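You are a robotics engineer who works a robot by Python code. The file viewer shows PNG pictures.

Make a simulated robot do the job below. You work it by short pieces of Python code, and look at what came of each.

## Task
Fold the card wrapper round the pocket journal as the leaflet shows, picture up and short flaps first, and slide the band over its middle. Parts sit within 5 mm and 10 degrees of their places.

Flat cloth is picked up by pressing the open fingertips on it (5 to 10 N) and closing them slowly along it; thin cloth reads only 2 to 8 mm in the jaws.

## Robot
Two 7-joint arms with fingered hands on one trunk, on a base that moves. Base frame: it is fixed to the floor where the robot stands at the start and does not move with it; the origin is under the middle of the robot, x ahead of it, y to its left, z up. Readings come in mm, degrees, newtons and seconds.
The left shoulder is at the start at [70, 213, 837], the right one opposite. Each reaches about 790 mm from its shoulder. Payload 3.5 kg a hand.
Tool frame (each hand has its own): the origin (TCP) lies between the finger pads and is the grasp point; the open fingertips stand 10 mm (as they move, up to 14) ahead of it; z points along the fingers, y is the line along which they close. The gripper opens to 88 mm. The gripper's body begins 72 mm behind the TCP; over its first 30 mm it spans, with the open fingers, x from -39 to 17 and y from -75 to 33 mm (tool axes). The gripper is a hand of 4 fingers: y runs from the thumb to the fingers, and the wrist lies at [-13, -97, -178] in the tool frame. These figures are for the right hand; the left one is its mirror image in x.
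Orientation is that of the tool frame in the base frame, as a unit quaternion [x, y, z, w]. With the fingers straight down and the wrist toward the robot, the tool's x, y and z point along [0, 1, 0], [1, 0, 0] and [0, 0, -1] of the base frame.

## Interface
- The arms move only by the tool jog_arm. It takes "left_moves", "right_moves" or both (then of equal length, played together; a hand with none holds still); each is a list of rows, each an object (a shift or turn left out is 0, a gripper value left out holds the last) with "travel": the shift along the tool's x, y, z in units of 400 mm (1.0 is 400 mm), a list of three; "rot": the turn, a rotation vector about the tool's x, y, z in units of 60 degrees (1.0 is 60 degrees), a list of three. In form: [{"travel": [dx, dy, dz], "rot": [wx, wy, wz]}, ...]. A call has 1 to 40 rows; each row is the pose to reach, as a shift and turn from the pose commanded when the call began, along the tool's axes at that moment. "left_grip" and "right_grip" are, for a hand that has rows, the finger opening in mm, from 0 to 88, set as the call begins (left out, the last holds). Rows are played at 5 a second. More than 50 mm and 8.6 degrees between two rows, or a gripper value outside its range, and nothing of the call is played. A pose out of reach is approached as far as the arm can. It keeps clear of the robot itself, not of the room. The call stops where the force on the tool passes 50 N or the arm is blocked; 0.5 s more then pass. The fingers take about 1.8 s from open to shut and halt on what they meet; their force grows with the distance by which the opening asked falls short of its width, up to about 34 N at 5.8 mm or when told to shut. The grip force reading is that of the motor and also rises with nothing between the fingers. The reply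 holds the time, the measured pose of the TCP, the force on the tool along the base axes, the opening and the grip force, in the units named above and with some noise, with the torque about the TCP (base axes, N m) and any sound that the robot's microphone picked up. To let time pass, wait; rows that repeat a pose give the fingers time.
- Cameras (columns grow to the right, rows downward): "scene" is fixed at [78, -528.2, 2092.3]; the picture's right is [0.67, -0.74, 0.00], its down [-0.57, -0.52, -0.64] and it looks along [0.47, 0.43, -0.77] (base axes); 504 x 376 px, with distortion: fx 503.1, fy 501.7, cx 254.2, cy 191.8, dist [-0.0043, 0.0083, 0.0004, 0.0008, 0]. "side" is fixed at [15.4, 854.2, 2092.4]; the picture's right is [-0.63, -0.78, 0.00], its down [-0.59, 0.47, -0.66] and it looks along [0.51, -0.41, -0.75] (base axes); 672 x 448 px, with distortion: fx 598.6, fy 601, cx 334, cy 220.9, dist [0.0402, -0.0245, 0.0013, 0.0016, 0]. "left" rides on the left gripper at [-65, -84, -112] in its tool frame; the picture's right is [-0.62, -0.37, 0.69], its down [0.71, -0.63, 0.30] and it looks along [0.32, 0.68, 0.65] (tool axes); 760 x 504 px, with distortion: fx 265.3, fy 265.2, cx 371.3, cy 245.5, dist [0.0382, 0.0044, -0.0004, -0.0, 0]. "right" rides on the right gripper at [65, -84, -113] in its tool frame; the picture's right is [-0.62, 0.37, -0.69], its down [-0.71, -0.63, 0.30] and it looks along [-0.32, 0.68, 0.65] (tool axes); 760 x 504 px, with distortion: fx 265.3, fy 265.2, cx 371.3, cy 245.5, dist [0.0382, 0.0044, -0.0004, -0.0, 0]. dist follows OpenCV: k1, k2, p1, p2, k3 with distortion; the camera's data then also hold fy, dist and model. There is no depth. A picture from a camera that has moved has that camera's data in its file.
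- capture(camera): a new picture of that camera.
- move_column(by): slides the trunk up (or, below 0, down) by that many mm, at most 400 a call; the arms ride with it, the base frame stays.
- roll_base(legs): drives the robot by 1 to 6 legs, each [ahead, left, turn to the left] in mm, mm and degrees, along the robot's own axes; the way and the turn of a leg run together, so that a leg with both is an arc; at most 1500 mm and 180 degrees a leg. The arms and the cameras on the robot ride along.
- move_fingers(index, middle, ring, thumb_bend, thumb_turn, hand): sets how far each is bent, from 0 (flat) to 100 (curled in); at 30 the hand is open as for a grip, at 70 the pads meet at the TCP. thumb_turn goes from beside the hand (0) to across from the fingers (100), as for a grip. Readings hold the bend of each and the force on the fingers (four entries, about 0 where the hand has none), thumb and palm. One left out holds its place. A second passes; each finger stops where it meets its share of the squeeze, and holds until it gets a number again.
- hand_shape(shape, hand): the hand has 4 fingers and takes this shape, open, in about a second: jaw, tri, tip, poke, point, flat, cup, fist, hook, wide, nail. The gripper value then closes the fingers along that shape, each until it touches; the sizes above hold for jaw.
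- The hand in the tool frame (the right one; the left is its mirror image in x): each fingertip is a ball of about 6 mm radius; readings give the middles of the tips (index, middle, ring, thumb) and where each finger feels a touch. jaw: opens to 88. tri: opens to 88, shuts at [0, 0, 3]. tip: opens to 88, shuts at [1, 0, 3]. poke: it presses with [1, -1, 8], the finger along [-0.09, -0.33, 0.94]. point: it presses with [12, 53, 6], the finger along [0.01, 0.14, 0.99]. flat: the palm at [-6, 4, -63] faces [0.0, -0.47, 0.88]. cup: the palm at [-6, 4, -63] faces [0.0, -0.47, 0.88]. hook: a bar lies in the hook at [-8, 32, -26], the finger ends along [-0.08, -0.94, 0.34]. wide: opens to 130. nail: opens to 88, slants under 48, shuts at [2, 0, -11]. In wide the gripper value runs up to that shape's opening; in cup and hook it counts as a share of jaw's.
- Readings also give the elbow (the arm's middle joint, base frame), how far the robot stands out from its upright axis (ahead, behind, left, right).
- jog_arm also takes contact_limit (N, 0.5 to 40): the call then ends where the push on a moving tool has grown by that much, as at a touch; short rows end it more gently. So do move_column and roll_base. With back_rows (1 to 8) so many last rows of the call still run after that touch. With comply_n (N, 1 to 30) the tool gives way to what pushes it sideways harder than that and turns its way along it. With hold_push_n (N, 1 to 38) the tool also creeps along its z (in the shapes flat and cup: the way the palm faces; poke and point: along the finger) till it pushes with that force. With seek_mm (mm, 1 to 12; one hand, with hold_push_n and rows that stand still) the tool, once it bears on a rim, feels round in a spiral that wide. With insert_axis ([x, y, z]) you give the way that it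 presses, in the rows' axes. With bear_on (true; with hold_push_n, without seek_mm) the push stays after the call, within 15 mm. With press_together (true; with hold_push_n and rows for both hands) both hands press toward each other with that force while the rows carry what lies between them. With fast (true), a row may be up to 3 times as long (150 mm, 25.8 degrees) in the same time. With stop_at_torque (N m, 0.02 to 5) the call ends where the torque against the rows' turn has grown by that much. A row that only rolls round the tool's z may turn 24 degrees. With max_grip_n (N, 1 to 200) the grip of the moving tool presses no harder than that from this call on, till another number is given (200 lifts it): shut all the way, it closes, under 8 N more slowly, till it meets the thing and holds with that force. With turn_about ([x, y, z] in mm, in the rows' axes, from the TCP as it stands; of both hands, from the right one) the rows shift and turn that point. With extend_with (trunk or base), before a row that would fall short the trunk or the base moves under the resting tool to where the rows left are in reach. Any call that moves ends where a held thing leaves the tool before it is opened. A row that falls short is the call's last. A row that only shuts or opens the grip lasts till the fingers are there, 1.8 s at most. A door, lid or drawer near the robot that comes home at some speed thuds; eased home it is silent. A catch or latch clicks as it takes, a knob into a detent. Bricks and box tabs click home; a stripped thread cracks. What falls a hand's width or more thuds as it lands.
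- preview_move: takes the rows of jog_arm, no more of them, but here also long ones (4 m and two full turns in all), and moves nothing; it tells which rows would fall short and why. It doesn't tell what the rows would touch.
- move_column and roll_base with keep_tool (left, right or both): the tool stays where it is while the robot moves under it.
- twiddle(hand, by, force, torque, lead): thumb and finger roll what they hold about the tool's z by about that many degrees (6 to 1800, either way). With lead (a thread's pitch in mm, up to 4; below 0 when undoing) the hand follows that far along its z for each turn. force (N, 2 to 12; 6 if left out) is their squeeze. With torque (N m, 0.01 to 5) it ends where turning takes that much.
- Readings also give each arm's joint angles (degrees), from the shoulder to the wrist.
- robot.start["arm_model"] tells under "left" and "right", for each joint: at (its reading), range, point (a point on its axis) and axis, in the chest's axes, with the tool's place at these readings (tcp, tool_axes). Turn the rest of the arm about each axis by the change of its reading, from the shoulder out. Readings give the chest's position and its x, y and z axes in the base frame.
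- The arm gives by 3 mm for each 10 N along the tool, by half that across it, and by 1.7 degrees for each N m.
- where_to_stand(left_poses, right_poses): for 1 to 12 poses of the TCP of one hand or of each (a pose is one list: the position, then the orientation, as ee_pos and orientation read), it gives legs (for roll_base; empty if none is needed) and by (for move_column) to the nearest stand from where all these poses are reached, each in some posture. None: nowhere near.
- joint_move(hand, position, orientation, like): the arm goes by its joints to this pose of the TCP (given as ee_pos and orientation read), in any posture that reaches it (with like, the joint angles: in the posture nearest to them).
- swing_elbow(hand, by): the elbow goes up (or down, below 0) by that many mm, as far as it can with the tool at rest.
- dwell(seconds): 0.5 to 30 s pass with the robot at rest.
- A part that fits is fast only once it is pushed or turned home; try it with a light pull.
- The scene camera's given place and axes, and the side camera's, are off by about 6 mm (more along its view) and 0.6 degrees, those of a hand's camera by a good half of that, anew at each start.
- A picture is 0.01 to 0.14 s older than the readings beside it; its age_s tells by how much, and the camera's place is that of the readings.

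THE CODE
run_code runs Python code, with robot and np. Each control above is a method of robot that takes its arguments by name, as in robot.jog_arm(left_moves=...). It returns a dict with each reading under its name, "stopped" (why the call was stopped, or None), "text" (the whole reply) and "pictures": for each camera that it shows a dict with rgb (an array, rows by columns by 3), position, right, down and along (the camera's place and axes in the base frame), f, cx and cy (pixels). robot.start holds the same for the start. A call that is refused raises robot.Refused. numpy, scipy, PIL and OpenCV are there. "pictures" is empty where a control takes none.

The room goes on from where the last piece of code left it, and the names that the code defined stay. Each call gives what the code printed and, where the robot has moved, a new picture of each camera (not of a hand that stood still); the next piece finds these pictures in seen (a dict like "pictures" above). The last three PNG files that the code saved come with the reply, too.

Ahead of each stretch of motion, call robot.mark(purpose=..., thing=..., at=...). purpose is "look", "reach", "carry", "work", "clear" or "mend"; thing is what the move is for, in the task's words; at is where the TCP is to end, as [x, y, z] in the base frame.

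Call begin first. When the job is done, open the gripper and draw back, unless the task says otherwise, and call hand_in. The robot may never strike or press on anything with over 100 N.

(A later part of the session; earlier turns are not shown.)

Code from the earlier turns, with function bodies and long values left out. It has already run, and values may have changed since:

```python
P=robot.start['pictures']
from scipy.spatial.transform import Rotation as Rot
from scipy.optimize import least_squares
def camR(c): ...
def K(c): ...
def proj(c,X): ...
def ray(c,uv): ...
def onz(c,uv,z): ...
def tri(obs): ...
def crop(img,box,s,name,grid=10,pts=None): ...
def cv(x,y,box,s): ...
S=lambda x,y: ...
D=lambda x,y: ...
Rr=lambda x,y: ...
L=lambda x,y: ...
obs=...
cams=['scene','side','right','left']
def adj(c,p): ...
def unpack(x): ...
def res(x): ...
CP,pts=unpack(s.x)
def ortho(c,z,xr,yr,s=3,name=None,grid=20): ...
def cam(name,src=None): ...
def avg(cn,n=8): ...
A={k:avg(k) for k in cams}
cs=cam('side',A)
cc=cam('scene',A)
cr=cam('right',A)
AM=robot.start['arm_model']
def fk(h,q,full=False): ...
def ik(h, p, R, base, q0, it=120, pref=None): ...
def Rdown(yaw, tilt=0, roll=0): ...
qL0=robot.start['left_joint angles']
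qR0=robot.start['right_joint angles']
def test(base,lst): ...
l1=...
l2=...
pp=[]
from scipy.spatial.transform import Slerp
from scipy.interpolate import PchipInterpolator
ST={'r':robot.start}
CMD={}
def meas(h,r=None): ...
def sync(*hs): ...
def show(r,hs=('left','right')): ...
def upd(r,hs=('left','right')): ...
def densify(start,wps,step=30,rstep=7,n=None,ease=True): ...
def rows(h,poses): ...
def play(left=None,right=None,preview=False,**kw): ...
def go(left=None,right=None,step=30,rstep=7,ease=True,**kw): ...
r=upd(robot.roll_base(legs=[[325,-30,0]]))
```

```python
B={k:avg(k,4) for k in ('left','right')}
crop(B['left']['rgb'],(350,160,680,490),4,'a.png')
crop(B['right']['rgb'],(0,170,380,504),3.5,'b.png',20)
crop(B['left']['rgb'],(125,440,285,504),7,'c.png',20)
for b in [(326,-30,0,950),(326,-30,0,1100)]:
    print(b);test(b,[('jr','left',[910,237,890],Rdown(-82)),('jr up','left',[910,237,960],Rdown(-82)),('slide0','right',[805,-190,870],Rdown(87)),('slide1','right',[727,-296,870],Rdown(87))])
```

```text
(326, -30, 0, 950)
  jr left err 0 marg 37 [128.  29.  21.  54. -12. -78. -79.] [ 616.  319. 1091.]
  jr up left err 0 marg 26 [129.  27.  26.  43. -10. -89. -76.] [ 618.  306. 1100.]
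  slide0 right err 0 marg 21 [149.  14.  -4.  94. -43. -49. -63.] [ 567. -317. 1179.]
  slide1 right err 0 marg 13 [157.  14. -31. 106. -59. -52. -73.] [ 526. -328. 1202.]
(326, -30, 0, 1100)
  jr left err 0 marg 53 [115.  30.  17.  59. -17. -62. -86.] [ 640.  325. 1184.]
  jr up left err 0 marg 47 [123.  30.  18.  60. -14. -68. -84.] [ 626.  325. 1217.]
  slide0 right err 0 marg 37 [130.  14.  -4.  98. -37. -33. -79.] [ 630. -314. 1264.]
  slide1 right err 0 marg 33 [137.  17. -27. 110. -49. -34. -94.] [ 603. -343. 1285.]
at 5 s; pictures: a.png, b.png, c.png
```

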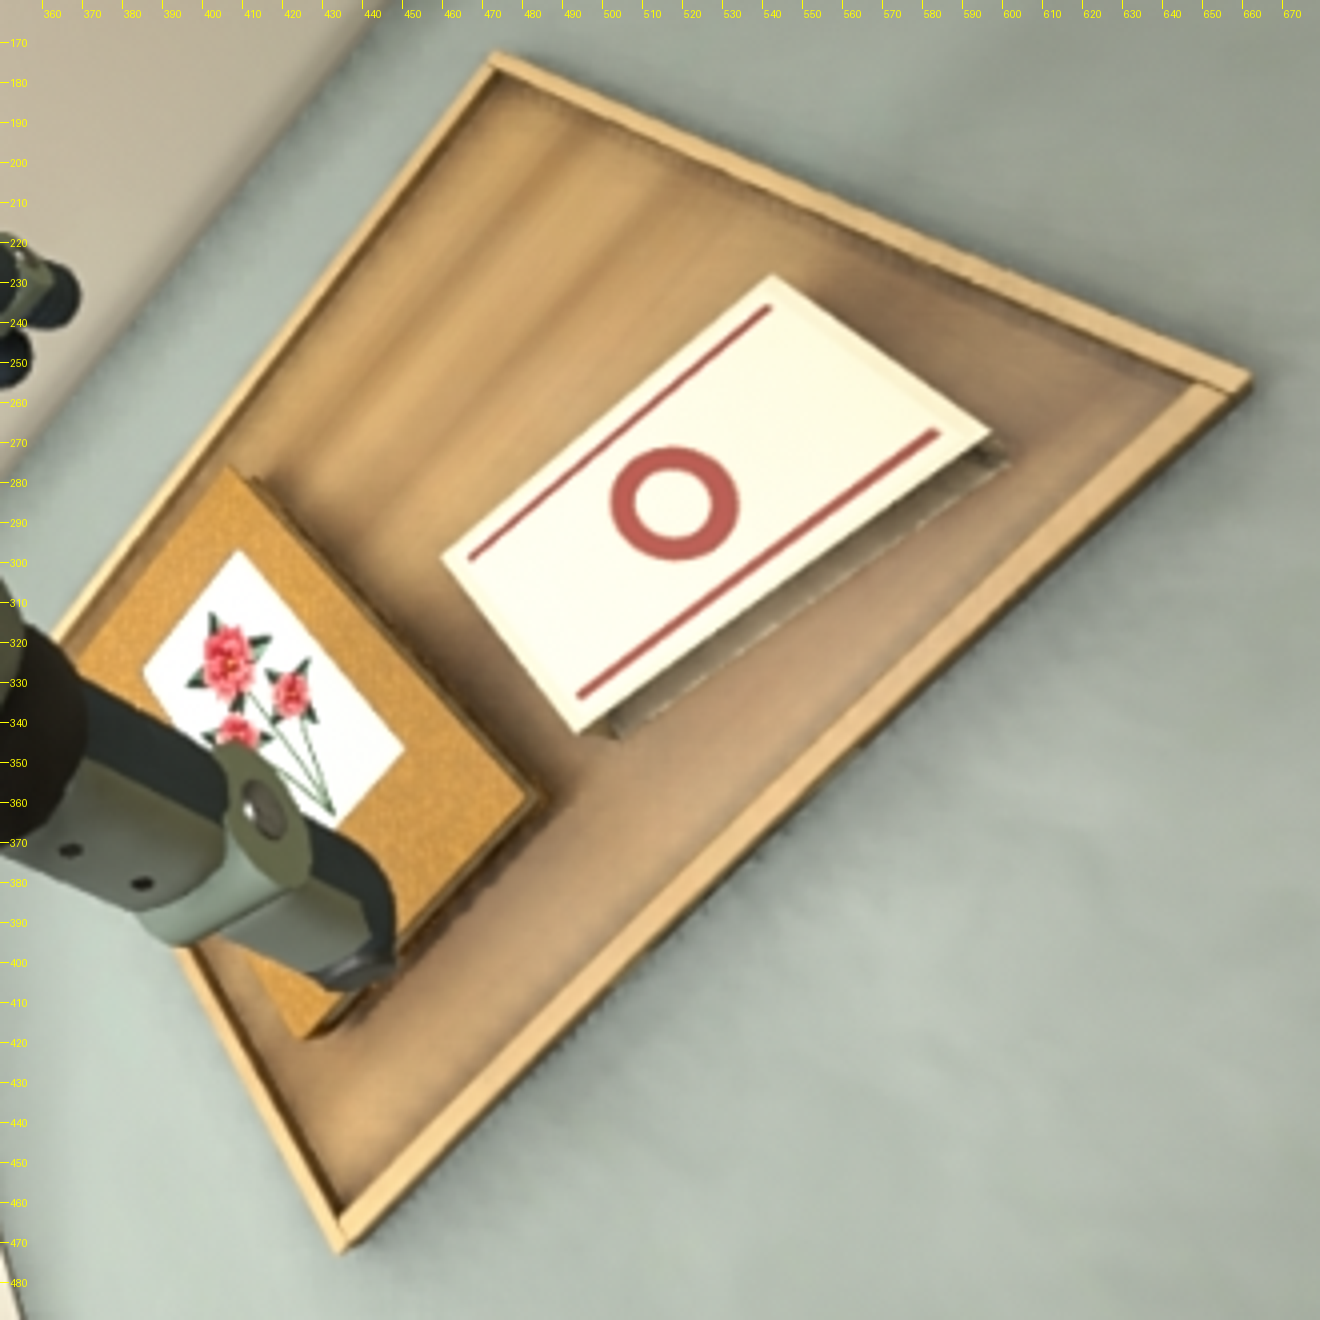

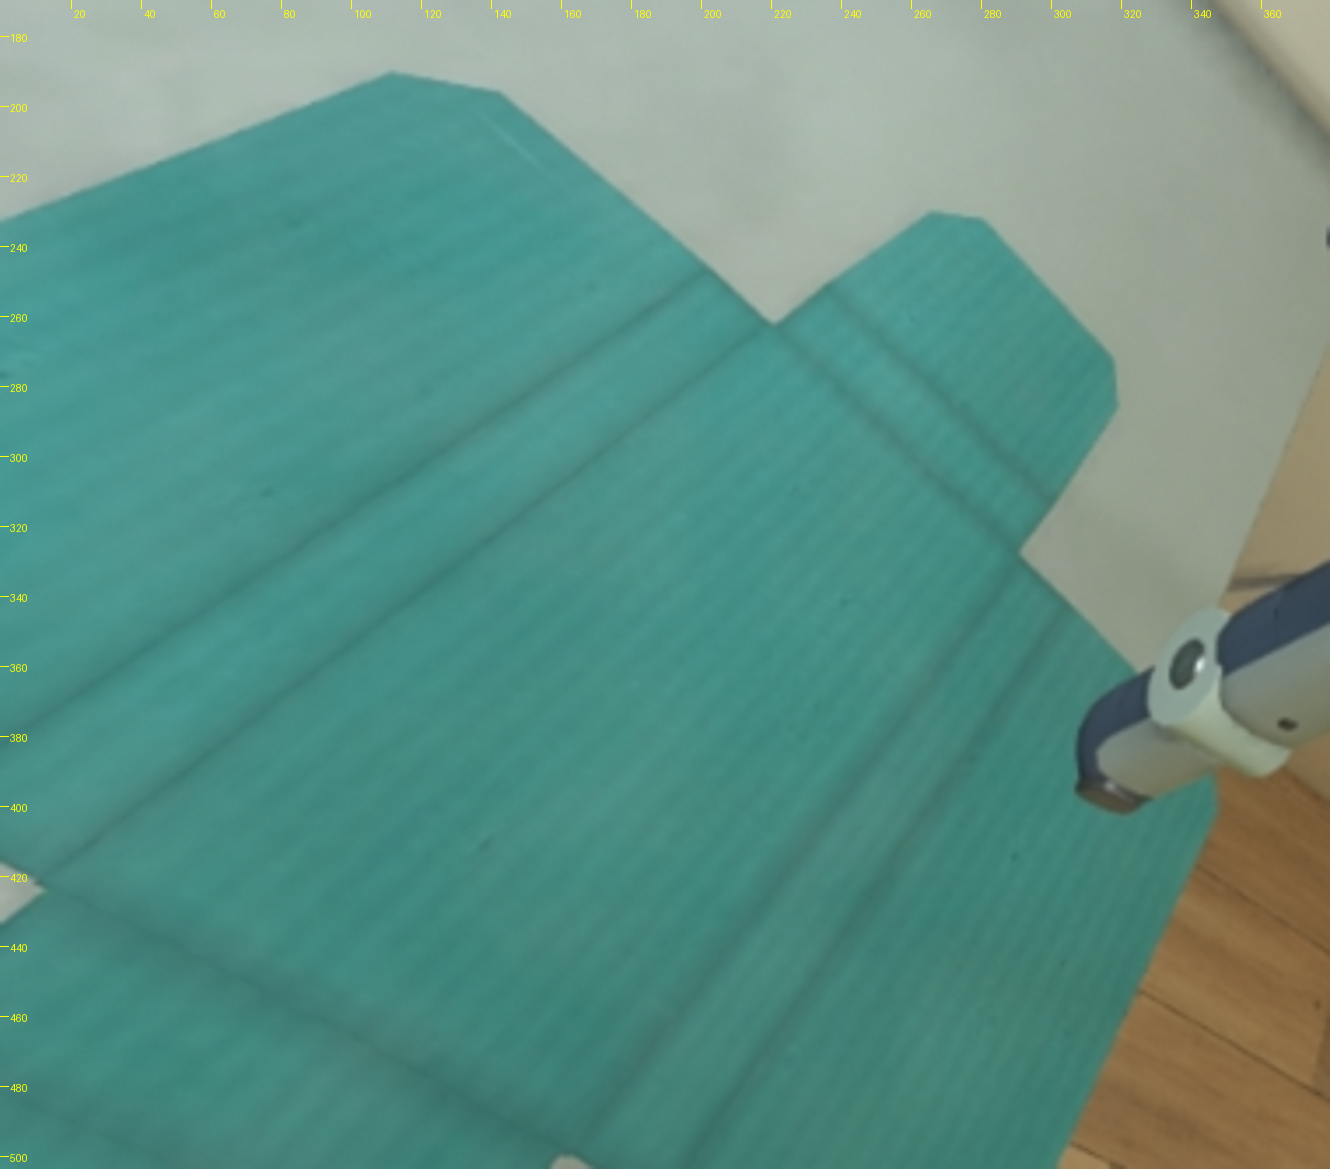

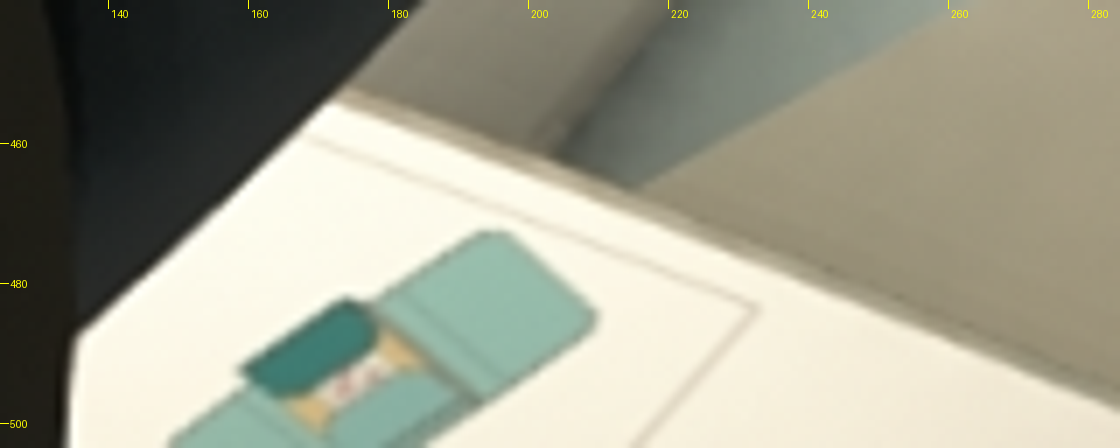

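```python
V={'scene':('scene',P['scene']),'side':('side',P['side']),'right':('right',P['right']),'left':('left',P['left']),'l1':('left',B['left']),'r1':('right',B['right'])}
l1=lambda x,y:cv(x,y,(350,160),4); r1=lambda x,y:cv(x,y,(0,170),3.5)
for k,uv in dict(tray_FR=l1(494,51),tray_NR=l1(1253,374),tray_NL=l1(342,1254),j_FR=l1(230,464),j_NR=l1(528,796),j_NL=l1(303,1040),b_FR=l1(773,273),b_NR=l1(992,431),b_NL=l1(577,734),b_FL=l1(440,556)).items(): obs[k]['l1']=uv
for k,uv in dict(w_FL=r1(773,324),w_FR=r1(1018,552),w_NL=r1(45,888),w_NR=r1(566,1155),wl_tipF=r1(391,71)).items(): obs[k]['r1']=uv
obs['wf_1']=dict(r1=r1(932,211),right=Rr(702,600),scene=S(837,567),side=D(839,320))
obs['wf_2']=dict(r1=r1(1114,359),right=Rr(803,722),scene=S(970,640),side=D(932,252))
obs['wl_F2']=dict(r1=r1(500,92),right=Rr(518,477),left=L(585,185))
def BA(obs,V,zfix={},x_init=None,verbose=True):
    keys=list(obs); g={k:('w' if k[0]=='w' or k.startswith('tab') else k.split('_')[0]) for k in keys}
    gn=sorted(set(g.values())); hv=[v for v in V if V[v][0] in('left','right')]
    n0=24+6*len(hv); n1=n0+len(gn)
    def unp(x):
        cp={c:x[6*i:6*i+6] for i,c in enumerate(cams)}; vp={v:x[24+6*i:30+6*i] for i,v in enumerate(hv)}
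        z=dict(zip(gn,x[n0:n1])); pts={k:np.r_[x[n1+2*i:n1+2+2*i],z[g[k]]] for i,k in enumerate(keys)}
        return cp,vp,z,pts
    def res(x,lab=False):
        cp,vp,z,pts=unp(x); r=[];lb=[]
        for v in V:
            ks=[k for k in keys if v in obs[k]]
            if not ks: continue
            C=adj(V[v][1],cp[V[v][0]]+vp.get(v,0))
            e=proj(C,[pts[k] for k in ks])-np.array([obs[k][v] for k in ks]); r+=list(e.ravel()/.45); lb+=[(v,k,ee.round(1).tolist()) for k,ee in zip(ks,e) if np.abs(ee).max()>.9]
        for c in cams: r+=list(cp[c]/((1 if c in('scene','side') else .6)*np.array([4,4,7,.45,.45,.45])))
        for v in hv: r+=list(vp[v]/np.array([.6,.6,.6,.12,.12,.12]))
        for k,zz in zfix.items(): r.append((z[k]-zz)/.5)
        return lb if lab else np.array(r)
    X0={k:tri([(adj(V[v][1],CP[V[v][0]]),uv) for v,uv in obs[k].items()])[0] for k in keys}
    x0=np.r_[np.concatenate([CP[c] for c in cams]),np.zeros(6*len(hv)),[np.mean([X0[k][2] for k in keys if g[k]==n]) for n in gn],np.concatenate([X0[k][:2] for k in keys])]
    s=least_squares(res,x0,loss='soft_l1'); cp,vp,z,pts=unp(s.x)
    sd=np.sqrt(np.diag(np.linalg.inv(s.jac.T@s.jac)))
    if verbose:
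        print('outliers',res(s.x,True))
        for i,c in enumerate(cams): print(c,np.round(cp[c],2).tolist(),'sd',sd[6*i:6*i+6].round(2).tolist())
        for v in hv: print(v,np.round(vp[v],2).tolist())
        print(z,sd[n0:n1+2])
    return cp,vp,pts
CP,VP,pts=BA(obs,V)
for k in pts: print(k,pts[k])
for i in range(3):
    c=robot.capture(camera='left')['pictures']['left']; print(c['position'],np.round(c['along'],4).tolist())
for h in ('left','right'):
    p,R=meas(h); tp=np.array(ST['r'][h+'_fingertips'])@R.T+p
    c=cam(h,B); uv=proj(c,tp); print(uv)
    crop(B[h]['rgb'],(280,200,480,420),5,h+'.png',pts=uv)
```

```text
outliers [('left', 'j_FR', [-0.9, -0.9])]
scene [1.1, 1.17, -2.3, 0.3, -0.27, -0.24] sd [3.81, 3.87, 4.24, 0.15, 0.16, 0.18]
side [0.4, -2.57, 0.43, -0.13, -0.0, -0.1] sd [3.57, 4.18, 4.81, 0.15, 0.14, 0.16]
right [-1.15, 0.33, -3.64, 0.44, 0.28, -0.15] sd [2.07, 1.96, 3.44, 0.2, 0.23, 0.17]
left [-0.47, -0.22, 3.42, 0.36, 0.12, 0.21] sd [1.96, 1.98, 3.39, 0.18, 0.2, 0.17]
right [-0.21, 0.13, -0.09, 0.06, 0.13, 0.03]
left [-0.12, -0.23, 0.04, -0.01, 0.05, 0.04]
l1 [0.09, 0.21, 0.01, 0.06, -0.02, -0.01]
r1 [0.14, -0.11, 0.03, -0.01, -0.06, -0.07]
{'b': np.float64(900.36602195995), 'j': np.float64(894.1470091017542), 'tray': np.float64(875.3144950504834), 'w': np.float64(863.5527193924108)} [3.1 3.2 3.2 3.2 3.  2.1]
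w_NL [ 714.2 -179.8  863.6]
w_NR [ 708.4 -287.7  863.6]
w_FL [ 868.9 -188.   863.6]
w_FR [ 863.  -295.   863.6]
wl_tipF [857.6 -83.1 863.6]
wl_tipN [737.3 -77.  863.6]
tab_NR [ 674.3 -390.   863.6]
tab_FR [1146.3 -362.9  863.6]
tray_NR [834.8  -6.7 875.3]
tray_FR [1052.9   25.5  875.3]
tray_NL [788.2 308.2 875.3]
tray_FL [1004.8  341.   875.3]
j_NR [845.5 176.2 894.1]
j_FR [992.  197.1 894.1]
j_NL [830.5 277.2 894.1]
j_FL [977.8 299.4 894.1]
b_NR [848.2  33.9 900.4]
b_FR [908.2  33.7 900.4]
b_NL [848.7 152.5 900.4]
b_FL [909.  152.3 900.4]
wf_1 [ 935.4 -195.3  863.6]
wf_2 [ 944.  -282.6  863.6]
wl_F2 [870.8 -98.1 863.6]
[ 766.    64.1 1210.7] [0.6827, 0.3243, -0.6548]
[ 766.    64.1 1210.7] [0.6827, 0.3243, -0.6548]
[ 766.    64.1 1210.7] [0.6827, 0.3243, -0.6548]
[[363.  235.6]
 [351.4 250.1]
 [337.4 262.6]
 [431.2 383.4]]
[[381.8 234. ]
 [393.9 247.7]
 [408.4 259.6]
 [316.3 372.9]]
at 5 s; pictures: left.png, right.png
```

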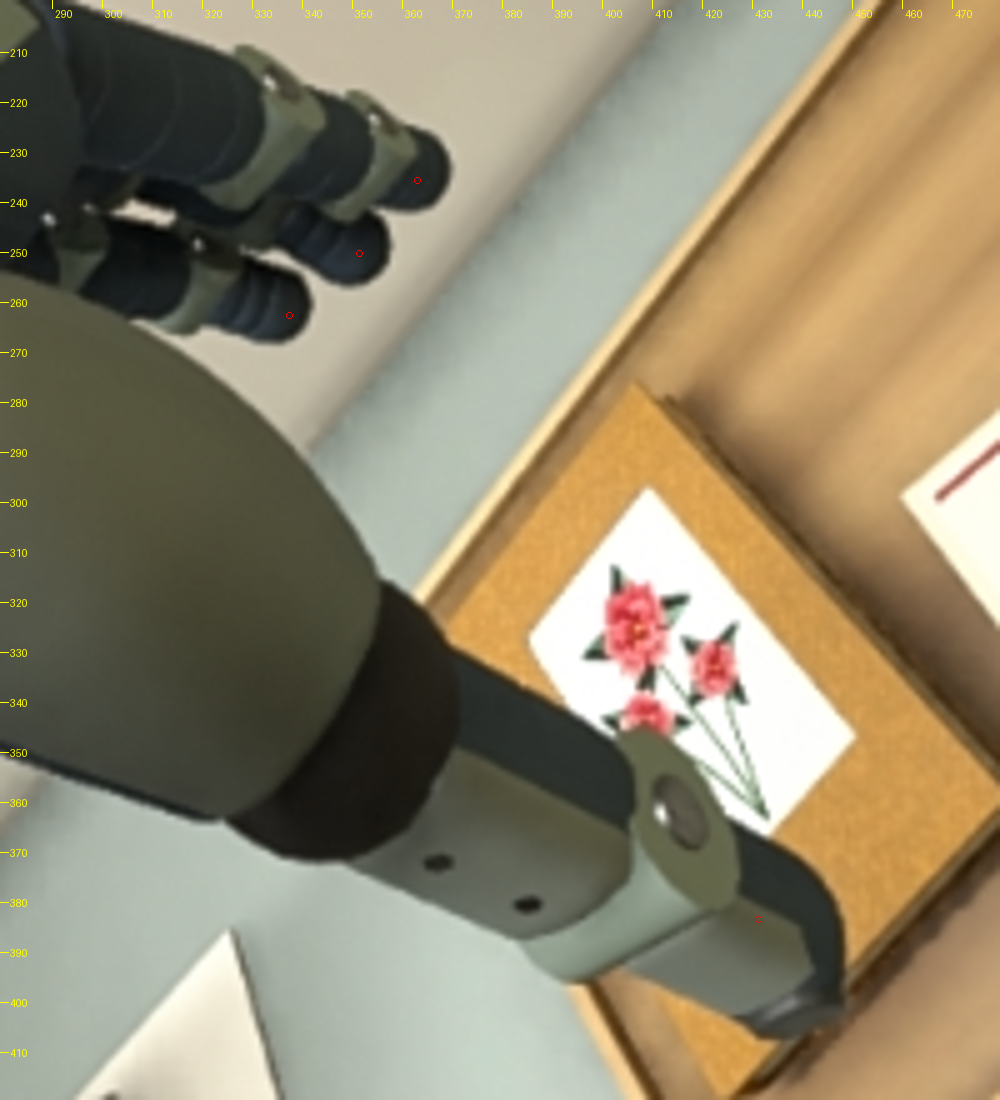

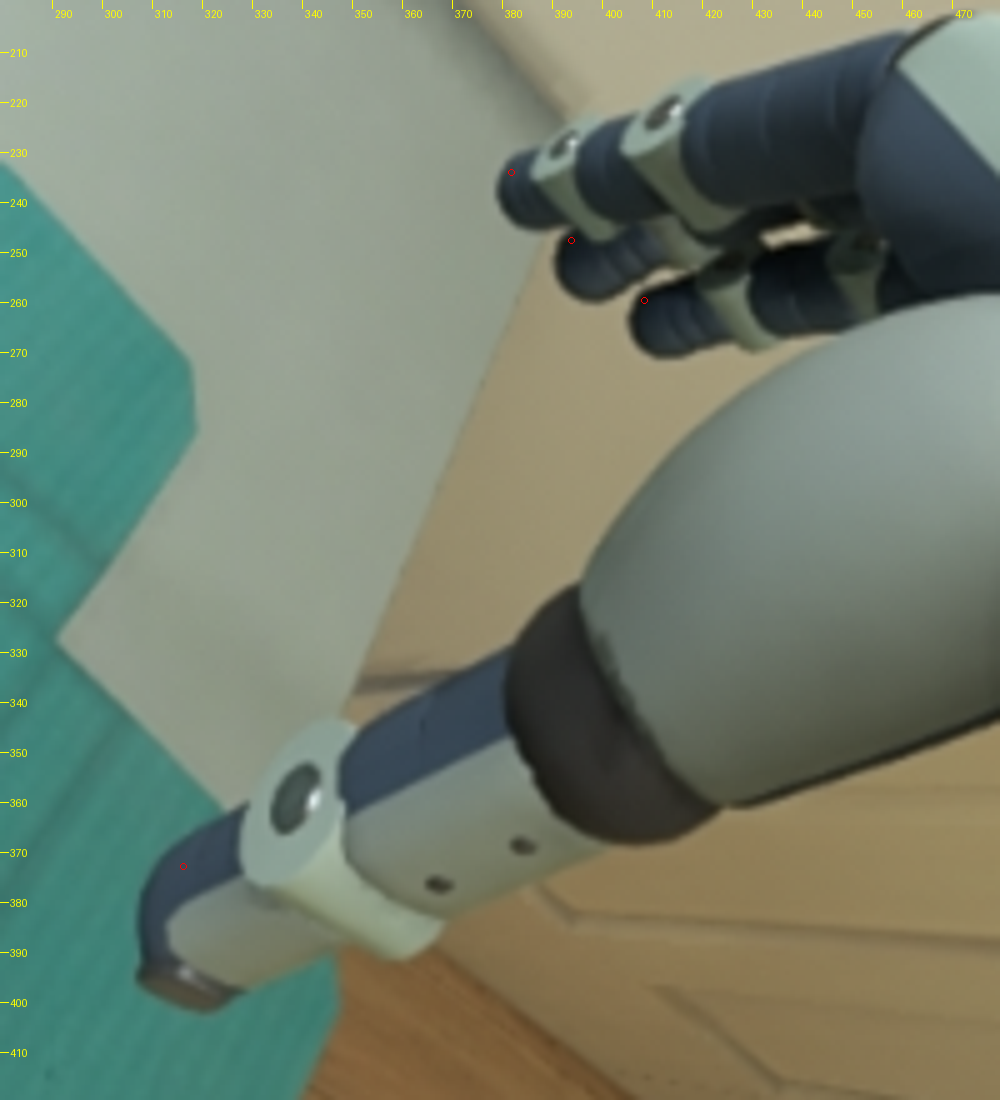

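```python
TIPOBS=[]
for h,uvs in dict(left=[(361.4,233.3),(349.6,248.3),(333.8,260.0)],right=[(387,237.5),(398.6,251.6),(413.3,263.3)]).items():
    p,R=meas(h); tp=np.array(ST['r'][h+'_fingertips'])@R.T+p
    TIPOBS.append((h,B[h],tp[:3],np.array(uvs)))
import inspect
def BA(obs,V,zfix={},verbose=True):
    keys=list(obs); g={k:('w' if k[0]=='w' or k.startswith('tab') else k.split('_')[0]) for k in keys}
    gn=sorted(set(g.values())); hv=[v for v in V if V[v][0] in('left','right')]
    n0=24+6*len(hv); n1=n0+len(gn)
    def unp(x):
        cp={c:x[6*i:6*i+6] for i,c in enumerate(cams)}; vp={v:x[24+6*i:30+6*i] for i,v in enumerate(hv)}
        z=dict(zip(gn,x[n0:n1])); pts={k:np.r_[x[n1+2*i:n1+2+2*i],z[g[k]]] for i,k in enumerate(keys)}
        return cp,vp,z,pts
    def res(x,lab=False):
        cp,vp,z,pts=unp(x); r=[];lb=[]
        for v in V:
            ks=[k for k in keys if v in obs[k]]
            if not ks: continue
            C=adj(V[v][1],cp[V[v][0]]+vp.get(v,0))
            e=proj(C,[pts[k] for k in ks])-np.array([obs[k][v] for k in ks]); r+=list(e.ravel()/.45); lb+=[(v,k,ee.round(1).tolist()) for k,ee in zip(ks,e) if np.abs(ee).max()>.9]
        for h,c,X,uv in TIPOBS:
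            e=proj(adj(c,cp[h]),X)-uv; r+=list(e.ravel()/1.2); lb.append((h,'tips',e.round(1).tolist()))
        for c in cams: r+=list(cp[c]/((1 if c in('scene','side') else .6)*np.array([4,4,7,.45,.45,.45])))
        for v in hv: r+=list(vp[v]/np.array([.6,.6,.6,.12,.12,.12]))
        for k,zz in zfix.items(): r.append((z[k]-zz)/.5)
        return lb if lab else np.array(r)
    X0={k:tri([(adj(V[v][1],CP[V[v][0]]),uv) for v,uv in obs[k].items()])[0] for k in keys}
    x0=np.r_[np.concatenate([CP[c] for c in cams]),np.zeros(6*len(hv)),[np.mean([X0[k][2] for k in keys if g[k]==n]) for n in gn],np.concatenate([X0[k][:2] for k in keys])]
    s=least_squares(res,x0,loss='soft_l1'); cp,vp,z,pts=unp(s.x)
    sd=np.sqrt(np.diag(np.linalg.inv(s.jac.T@s.jac)))
    if verbose:
        print('outliers',res(s.x,True))
        for i,c in enumerate(cams): print(c,np.round(cp[c],2).tolist(),'sd',sd[6*i:6*i+6].round(2).tolist())
        print({k:round(float(v),1) for k,v in z.items()},sd[n0:n1+2])
    return cp,vp,pts
CP,VP,pts=BA(obs,V)
def rect(p):
    NL,NR,FL,FR=[pts[p+'_'+k] for k in('NL','NR','FL','FR')]
    a=(FL+FR-NL-NR)/2;b=(NL+FL-NR-FR)/2
    yaw=np.degrees(np.arctan2(a[1]-b[0],a[0]+b[1])); return (NL+NR+FL+FR)/4,round(yaw,2),np.linalg.norm(a).round(1),np.linalg.norm(b).round(1)
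for p in 'wjb': print(p,rect(p))
Jc,Jy=rect('j')[:2]; Wc,Wy=rect('w')[:2]
def Rz(a): return Rot.from_euler('z',a,degrees=True).as_matrix()
RJ=Rdown(Jy-90); pJ=Jc-RJ@[7,0,0]
RS=Rdown(Wy+90); pS=Wc+Rz(Wy)@[15,50,0]
wl=[(np.r_[pJ[:2],945],RJ)]; wr=[(np.r_[pS[:2],895],RS)]
n=16
play(left=densify(CMD['left'],wl,n=n),right=densify(CMD['right'],wr,n=n),preview=True)
```

```text
outliers [('left', 'j_FR', [-0.9, -0.9]), ('left', 'tips', [[-0.1, -0.2], [-0.1, -0.2], [1.4, 0.8]]), ('right', 'tips', [[-0.4, -0.3], [0.1, -0.6], [0.1, -0.1]])]
scene [1.02, 0.9, 1.96, 0.31, -0.26, -0.17] sd [3.77, 3.78, 3.7, 0.14, 0.15, 0.17]
side [0.09, -1.6, 1.8, -0.07, 0.1, -0.04] sd [3.54, 3.75, 4.64, 0.13, 0.13, 0.15]
right [-4.34, -1.91, -0.35, 0.4, 0.29, -0.09] sd [0.94, 0.86, 2.09, 0.21, 0.22, 0.15]
left [0.61, 1.14, 8.13, 0.41, 0.16, 0.25] sd [0.86, 0.74, 2.08, 0.18, 0.2, 0.16]
{'b': 896.5, 'j': 890.2, 'tray': 871.3, 'w': 859.6} [1.9 2.  1.9 1.9 1.8 1.1]
w (array([ 791.1, -235.3,  859.6]), np.float64(-2.9), np.float64(155.0), np.float64(107.7))
j (array([913.4, 239.9, 890.2]), np.float64(8.35), np.float64(148.6), np.float64(102.8))
b (array([880.6,  95.5, 896.5]), np.float64(-0.21), np.float64(60.1), np.float64(118.6))
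every row is in reach
left fingertips at the last pose, as now bent (base frame): [[907.0, 190.0, 944.0], [921.0, 191.0, 943.0], [935.0, 193.0, 946.0], [897.0, 289.0, 946.0]]
right fingertips at the last pose, as now bent (base frame): [[805.0, -138.0, 894.0], [819.0, -137.0, 893.0], [833.0, -138.0, 896.0], [805.0, -237.0, 895.0]]
at 5 s; pictures: scene, side
```

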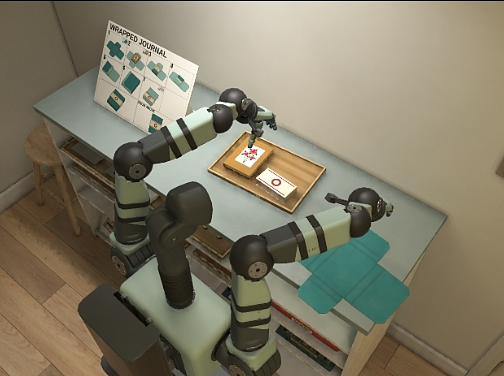

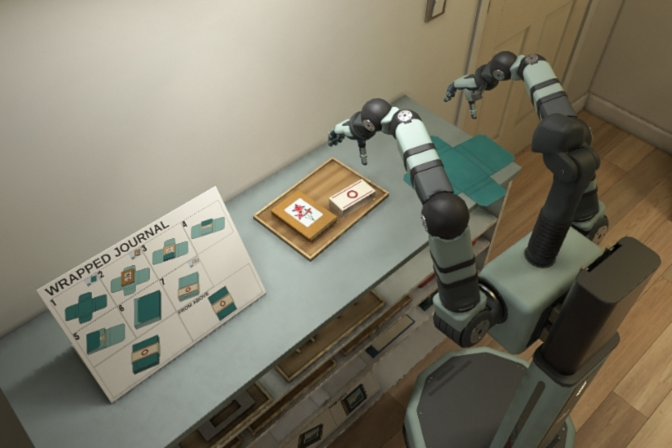

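```python
cs=cam('side',A); cc=cam('scene',A)
tr=tri([(cs,cv(927,53,(30,175),5)),(cc,cv(797,395,(85,10),7))]); br=tri([(cs,cv(1181,595,(30,175),5)),(cc,cv(637,988,(85,10),7))])
print(tr,br)
wrist=np.r_[pJ[:2],945]+RJ@[13,-97,-178]; print('wrist',wrist)
if min(tr[0][1],br[0][1])-wrist[1]>85:
    robot.mark(purpose='reach',thing='card wrapper and pocket journal',at=[*pS[:2].round().tolist(),895])
    upd(robot.hand_shape(shape='wide',hand='left'),['left'])
    r=go(left=wl,right=wr); print(r['left_fingertips'])
```

```text
(array([ 930.9,  464.4, 1123.9]), [array([0.4, 0.6]), array([ 0.2, -0.5])]) (array([783. , 456.7, 859. ]), [array([-0.3, -0.4]), array([-0.2,  0.3])])
wrist [ 905.3  336.8 1123. ]
t 6.2 stopped None base [325.9, -29.7, -0.3] chest [324.8, -30.3, 949.2]
  left [848.3, 130.9, 1097.9] F [-1.1, 0.3, 0.1] M [0.01, -0.01, 0.02] w 127.0 g 0.1 ff [0.0, 0.0, 0.0, 0.0, 0.1, 0.0] q [169.   7.  26.  78.  40. -51. -20.]
t 10.6 stopped None base [325.9, -29.7, -0.3] chest [328.2, -28.6, 950.1]
  left [906.8, 238.7, 946.9] F [-0.3, 0.4, -0.5] M [0.03, 0.01, 0.02] w 130.2 g 0.1 ff [0.0, 0.0, 0.0, 0.0, 0.0, 0.0] q [133.  29.  23.  51.  -7. -84. -79.]
  right [806.7, -186.0, 896.9] F [0.1, 1.5, 0.5] M [0.04, 0.02, 0.02] w 87.7 g 0.1 ff [0.0, 0.1, 0.0, 0.1, 0.0, 0.0] q [147.   4. -17.  88. -69. -45. -47.]
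[[-4.6, 70.2, -11.1], [9.0, 71.4, -11.2], [23.5, 71.1, -14.7], [-1.5, -70.9, -13.9]]
at 11 s; pictures: scene, right, left, side
```

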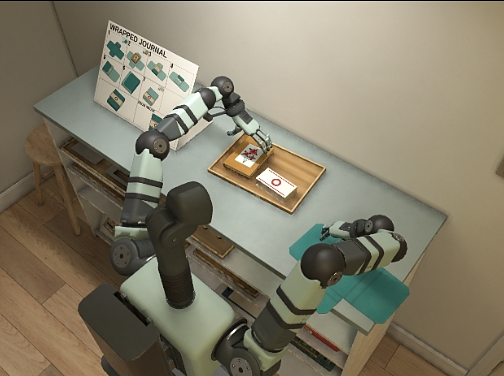

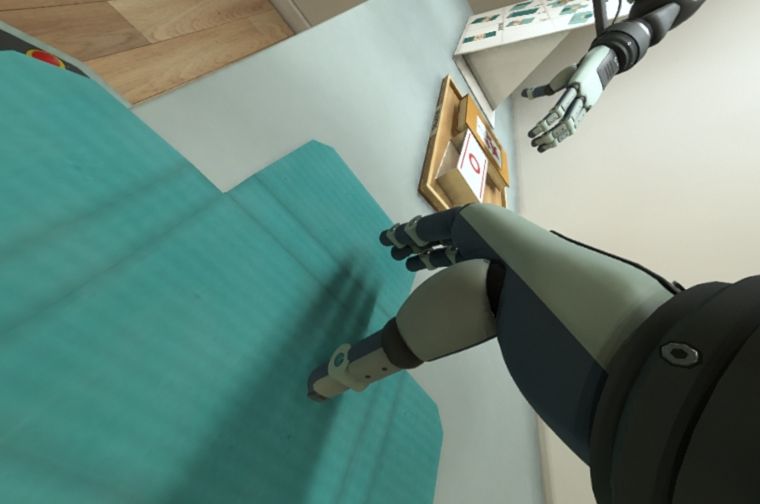

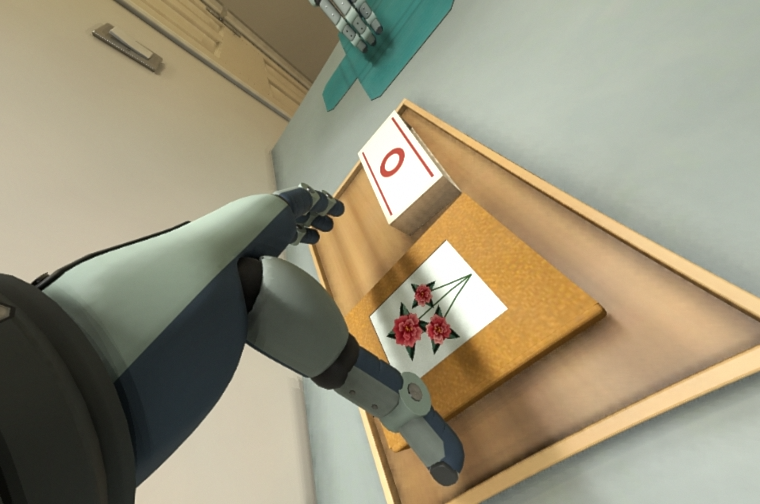

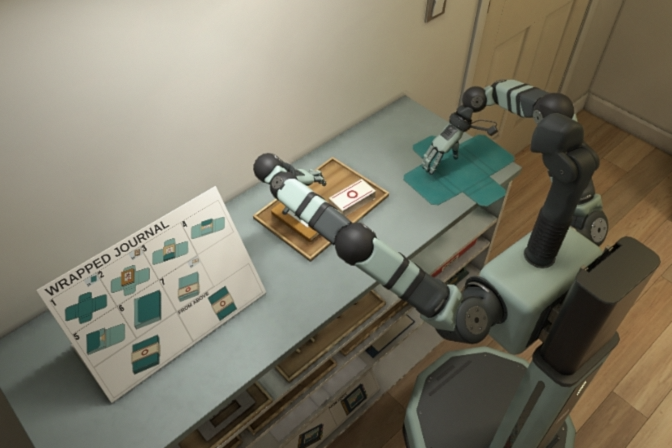

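```python
C2={k:avg(k,4) for k in ('left','right')}
crop(C2['left']['rgb'],(310,60,640,470),3.5,'a.png',20)
crop(C2['right']['rgb'],(200,50,530,230),4,'b.png',20)
sync('right'); p,R=CMD['right']
robot.mark(purpose='reach',thing='card wrapper',at=[807,-186,868])
r=play(right=[(p-[0,0,d],R) for d in (5,10,15,19,22,24,26,28,29.5,31,32.5,34)],contact_limit=4)
print(r['text'])
```

```text
t 13.0 stopped stopped in row 10 (right hand): the force on the tool changed by as much as was asked; the commanded pose now lies on the row's line, as far along as the tool got base [325.9, -29.7, -0.3] chest [328.0, -28.5, 950.1]
  right [808.5, -186.7, 871.1] F [0.1, -1.3, 1.6] M [0.09, 0.02, -0.06] w 87.6 g 0.0 ff [0.0, 1.6, 0.0, 0.0, 0.1, 0.1] q [145.   3. -19.  90. -68. -41. -51.]
  > right_touch: [-, [-6.5, 53.0, 9.3], -, -]
clock: 13.0
left_ee_pos: [906.8, 238.8, 946.9]
left_orientation: [0.997, 0.074, 0.001, 0.0]
left_contact_force: [0.2, -0.1, -0.1]
left_moment: [-0.02, -0.02, -0.02]
left_width: 130.2
left_grasp_force: 0.0
left_shape: wide
left_bend: [13.0, 15.0, 12.0, 0.0, 100.0]
left_finger forces: [0.0, 0.0, 0.0, 0.0, 0.0, 0.0]
left_fingertips: [[-4.6, 70.2, -11.1], [9.0, 71.4, -11.2], [23.5, 71.1, -14.7], [-1.5, -70.9, -13.9]]
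left_joint angles: [133.3, 29.0, 22.9, 51.2, -7.2, -83.6, -79.4]
left_elbow: [606.9, 315.6, 1111.3]
right_ee_pos: [808.5, -186.7, 871.1]
right_orientation: [0.025, 1.0, 0.002, 0.003]
right_contact_force: [0.1, -1.3, 1.6]
right_moment: [0.09, 0.02, -0.06]
right_width: 87.6
right_grasp_force: 0.0
right_shape: jaw
right_bend: [30.0, 30.0, 30.0, 30.0, 97.0]
right_finger forces: [0.0, 1.6, 0.0, 0.0, 0.1, 0.1]
right_fingertips: [[5.3, 49.4, 2.5], [-9.0, 50.1, 2.7], [-22.9, 50.0, -0.7], [0.1, -50.2, 1.4]]
right_touch: [-, [-6.5, 53.0, 9.3], -, -]
right_joint angles: [144.9, 2.8, -18.8, 90.2, -68.2, -41.2, -51.1]
right_elbow: [584.3, -266.7, 1172.2]
right joints allow a turn about the tool's z of: [60.0, -30.0]
trunk travel left (down, up): [-514.0, 326.0]
robot x, y, heading: [325.9, -29.7, -0.3]
stands out: [622.0, 265.0, 427.0, 360.0]
chest position: [328.0, -28.5, 950.1]
chest axes: [[1.0, -0.0018, -0.0034], [0.0018, 1.0, -0.0005], [0.0034, 0.0005, 1.0]]
stopped in row 10 (right hand): the force on the tool changed by as much as was asked; the commanded pose now lies on the row's line, as far along as the tool got
at 13 s; pictures: scene, right, side, a.png, b.png
```

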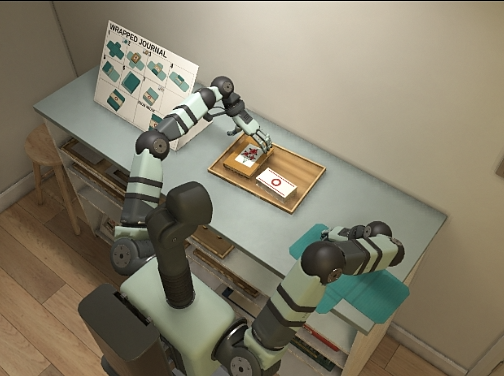

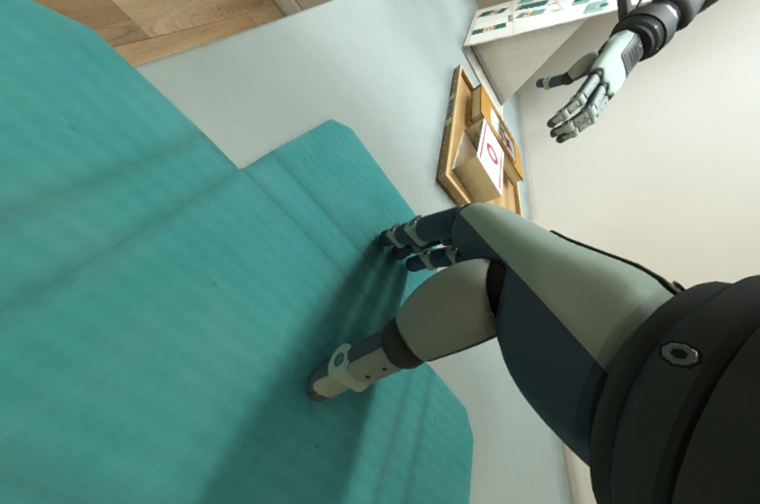

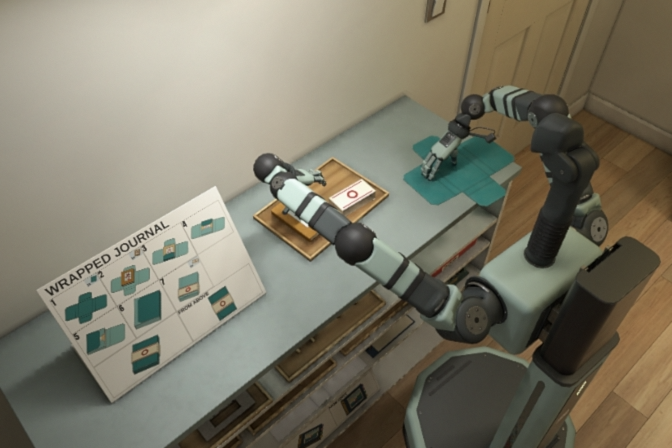

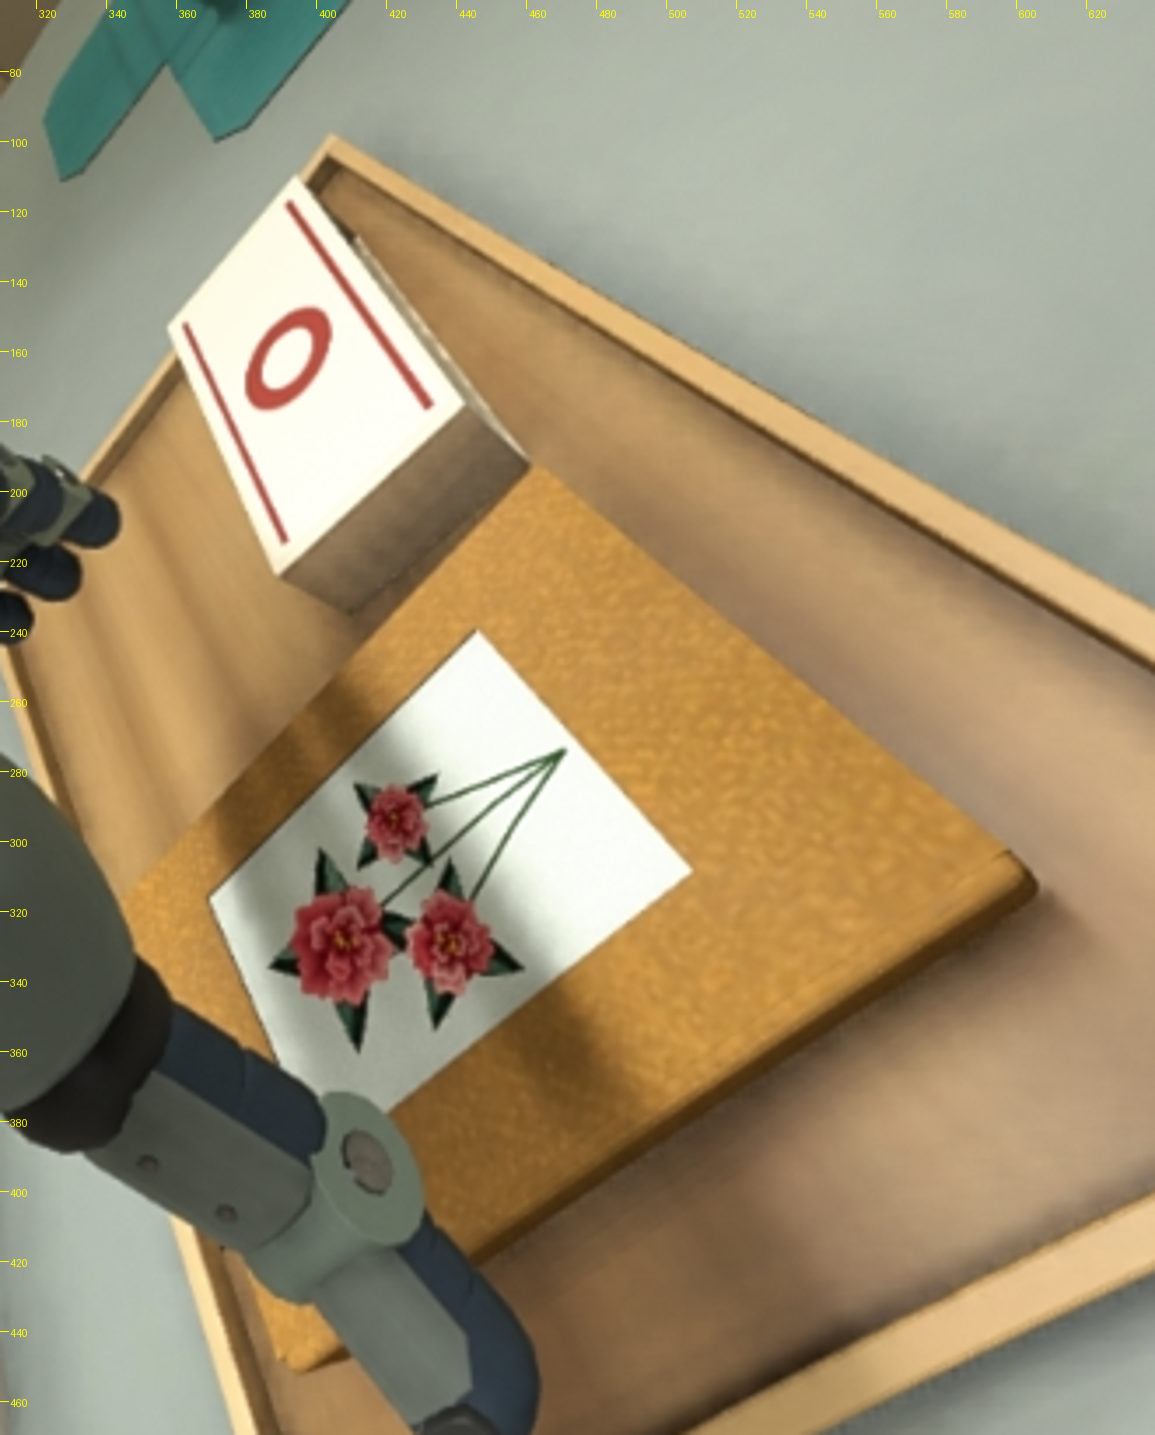

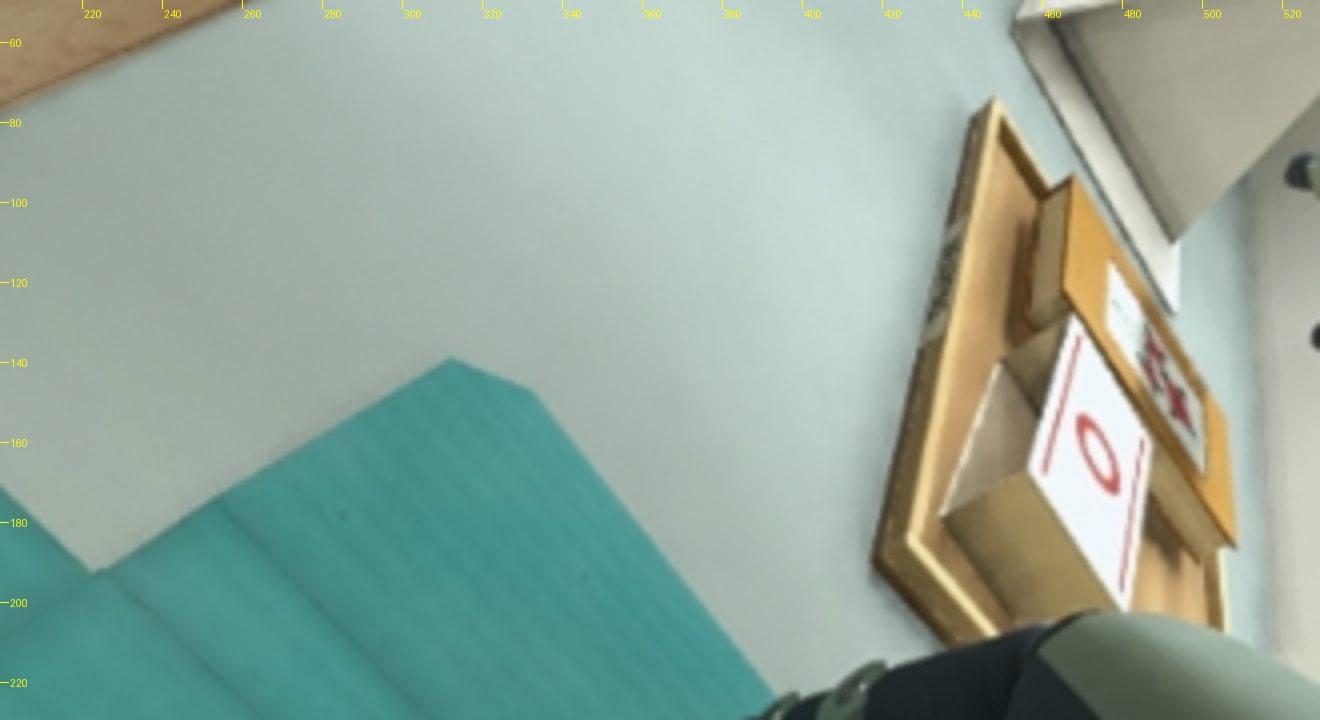

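```python
p,R=meas('right'); tw=p+R@[-6.5,53,9.3]; print(tw)
V['l2']=('left',C2['left']); V['r2']=('right',C2['right'])
l2=lambda x,y:cv(x,y,(310,60),3.5); r2=lambda x,y:cv(x,y,(200,50),4)
for k,uv in dict(tray_NR=l2(331,133),j_NR=l2(533,462),b_NR=l2(297,175),b_FR=l2(166,327),b_NL=l2(466,404),b_FL=l2(277,574),wl_tipF=l2(247,127),wl_F2=l2(215,142),w_FL=l2(165,62)).items(): obs[k]['l2']=uv
for k,uv in dict(wl_tipN=r2(531,392),w_NL=r2(93,571),tray_NL=r2(995,97),tray_NR=r2(906,540),b_NL=r2(1073,315),b_NR=r2(1028,470),j_NR=r2(1062,291),j_FR=r2(1238,548)).items(): obs[k]['r2']=uv
obs['bb_FL']=dict(l2=l2(352,615),r2=r2(1100,470)); del obs['bb_FL']
obs['bb_NL']=dict(l2=l2(531,462),r2=r2(1001,361),l1=l1(622,740),left=L(296,556))
obs['bb_NR']=dict(l2=l2(357,235),r2=r2(941,515),l1=l1(1012,464),left=L(427,402))
obs['j_pNR']=dict(l2=l2(477,630),l1=l1(406,748))
obs['j_pFR']=dict(l2=l2(208,899),l1=l1(239,549))
CP,VP,pts=BA(obs,V,{'w':tw[2]})
for p_ in 'wjb': print(p_,rect(p_))
for k in pts: print(k,pts[k])
def cview(v): return adj(V[v][1],CP[V[v][0]]+VP.get(v,0))
zj=pts['j_NR'][2]
ortho(cview('l2'),zj,(810,1020),(150,330),5,'a.png',10)
ortho(cview('l1'),zj,(810,1020),(150,330),5,'b.png',10)
crop(seen['right']['rgb'],(420,50,540,220),8,'c.png',10)
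```

```text
[ 817.7 -134.1  862.1]
outliers [('left', 'j_FR', [-1.2, -1.1]), ('left', 'bb_NL', [0.3, 1.0]), ('l2', 'j_NR', [1.3, 0.3]), ('left', 'tips', [[0.3, -0.2], [0.4, -0.4], [2.0, 0.6]]), ('right', 'tips', [[-0.3, 0.3], [0.1, -0.2], [0.0, 0.2]])]
scene [1.5, 1.05, 3.49, 0.28, -0.2, -0.16] sd [3.88, 3.8, 3.55, 0.14, 0.14, 0.15]
side [0.61, -2.39, 5.16, -0.07, 0.08, -0.04] sd [3.52, 4.04, 4.43, 0.14, 0.12, 0.13]
right [-4.27, -2.01, -1.92, 0.33, 0.36, -0.06] sd [0.63, 0.69, 0.95, 0.16, 0.14, 0.12]
left [0.47, 0.91, 6.61, 0.51, 0.19, 0.25] sd [0.73, 0.67, 1.2, 0.15, 0.15, 0.14]
{'b': 898.0, 'bb': 868.0, 'j': 893.3, 'tray': 874.2, 'w': 861.7} [0.6 0.6 0.7 0.6 0.5 0.8 0.7]
w (array([ 790. , -234.4,  861.7]), np.float64(-2.84), np.float64(154.6), np.float64(107.4))
j (array([911.3, 239.4, 893.3]), np.float64(8.48), np.float64(147.7), np.float64(102.7))
b (array([879.2,  95.7, 898. ]), np.float64(-0.19), np.float64(59.8), np.float64(118.3))
w_NL [ 715.5 -176.9  861.7]
w_NR [ 710.  -284.6  861.7]
w_FL [ 870.  -184.7  861.7]
w_FR [ 864.3 -291.5  861.7]
wl_tipF [858.2 -80.1 861.7]
wl_tipN [738.4 -74.2 861.7]
tab_NR [ 676.  -386.6  861.7]
tab_FR [1146.9 -358.9  861.7]
tray_NR [835.4  -3.7 874.2]
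tray_FR [1052.3   28.6  874.2]
tray_NL [788.4 310.  874.2]
tray_FL [1004.3  343.1  874.2]
j_NR [845.8 177.6 893.3]
j_FR [991.2 199.6 893.3]
j_NL [830.7 278.8 893.3]
j_FL [977.3 301.6 893.3]
b_NR [849.1  36.6 898. ]
b_FR [909.   36.4 898. ]
b_NL [849.5 155.1 898. ]
b_FL [909.1 154.6 898. ]
wf_1 [ 936.2 -191.8  861.7]
wf_2 [ 945.  -279.   861.7]
wl_F2 [871.5 -94.9 861.7]
bb_NL [849.4 154.9 868. ]
bb_NR [848.8  37.2 868. ]
j_pNR [874.7 201.  893.3]
j_pFR [963.2 214.3 893.3]
at 13 s; pictures: a.png, b.png, c.png
```

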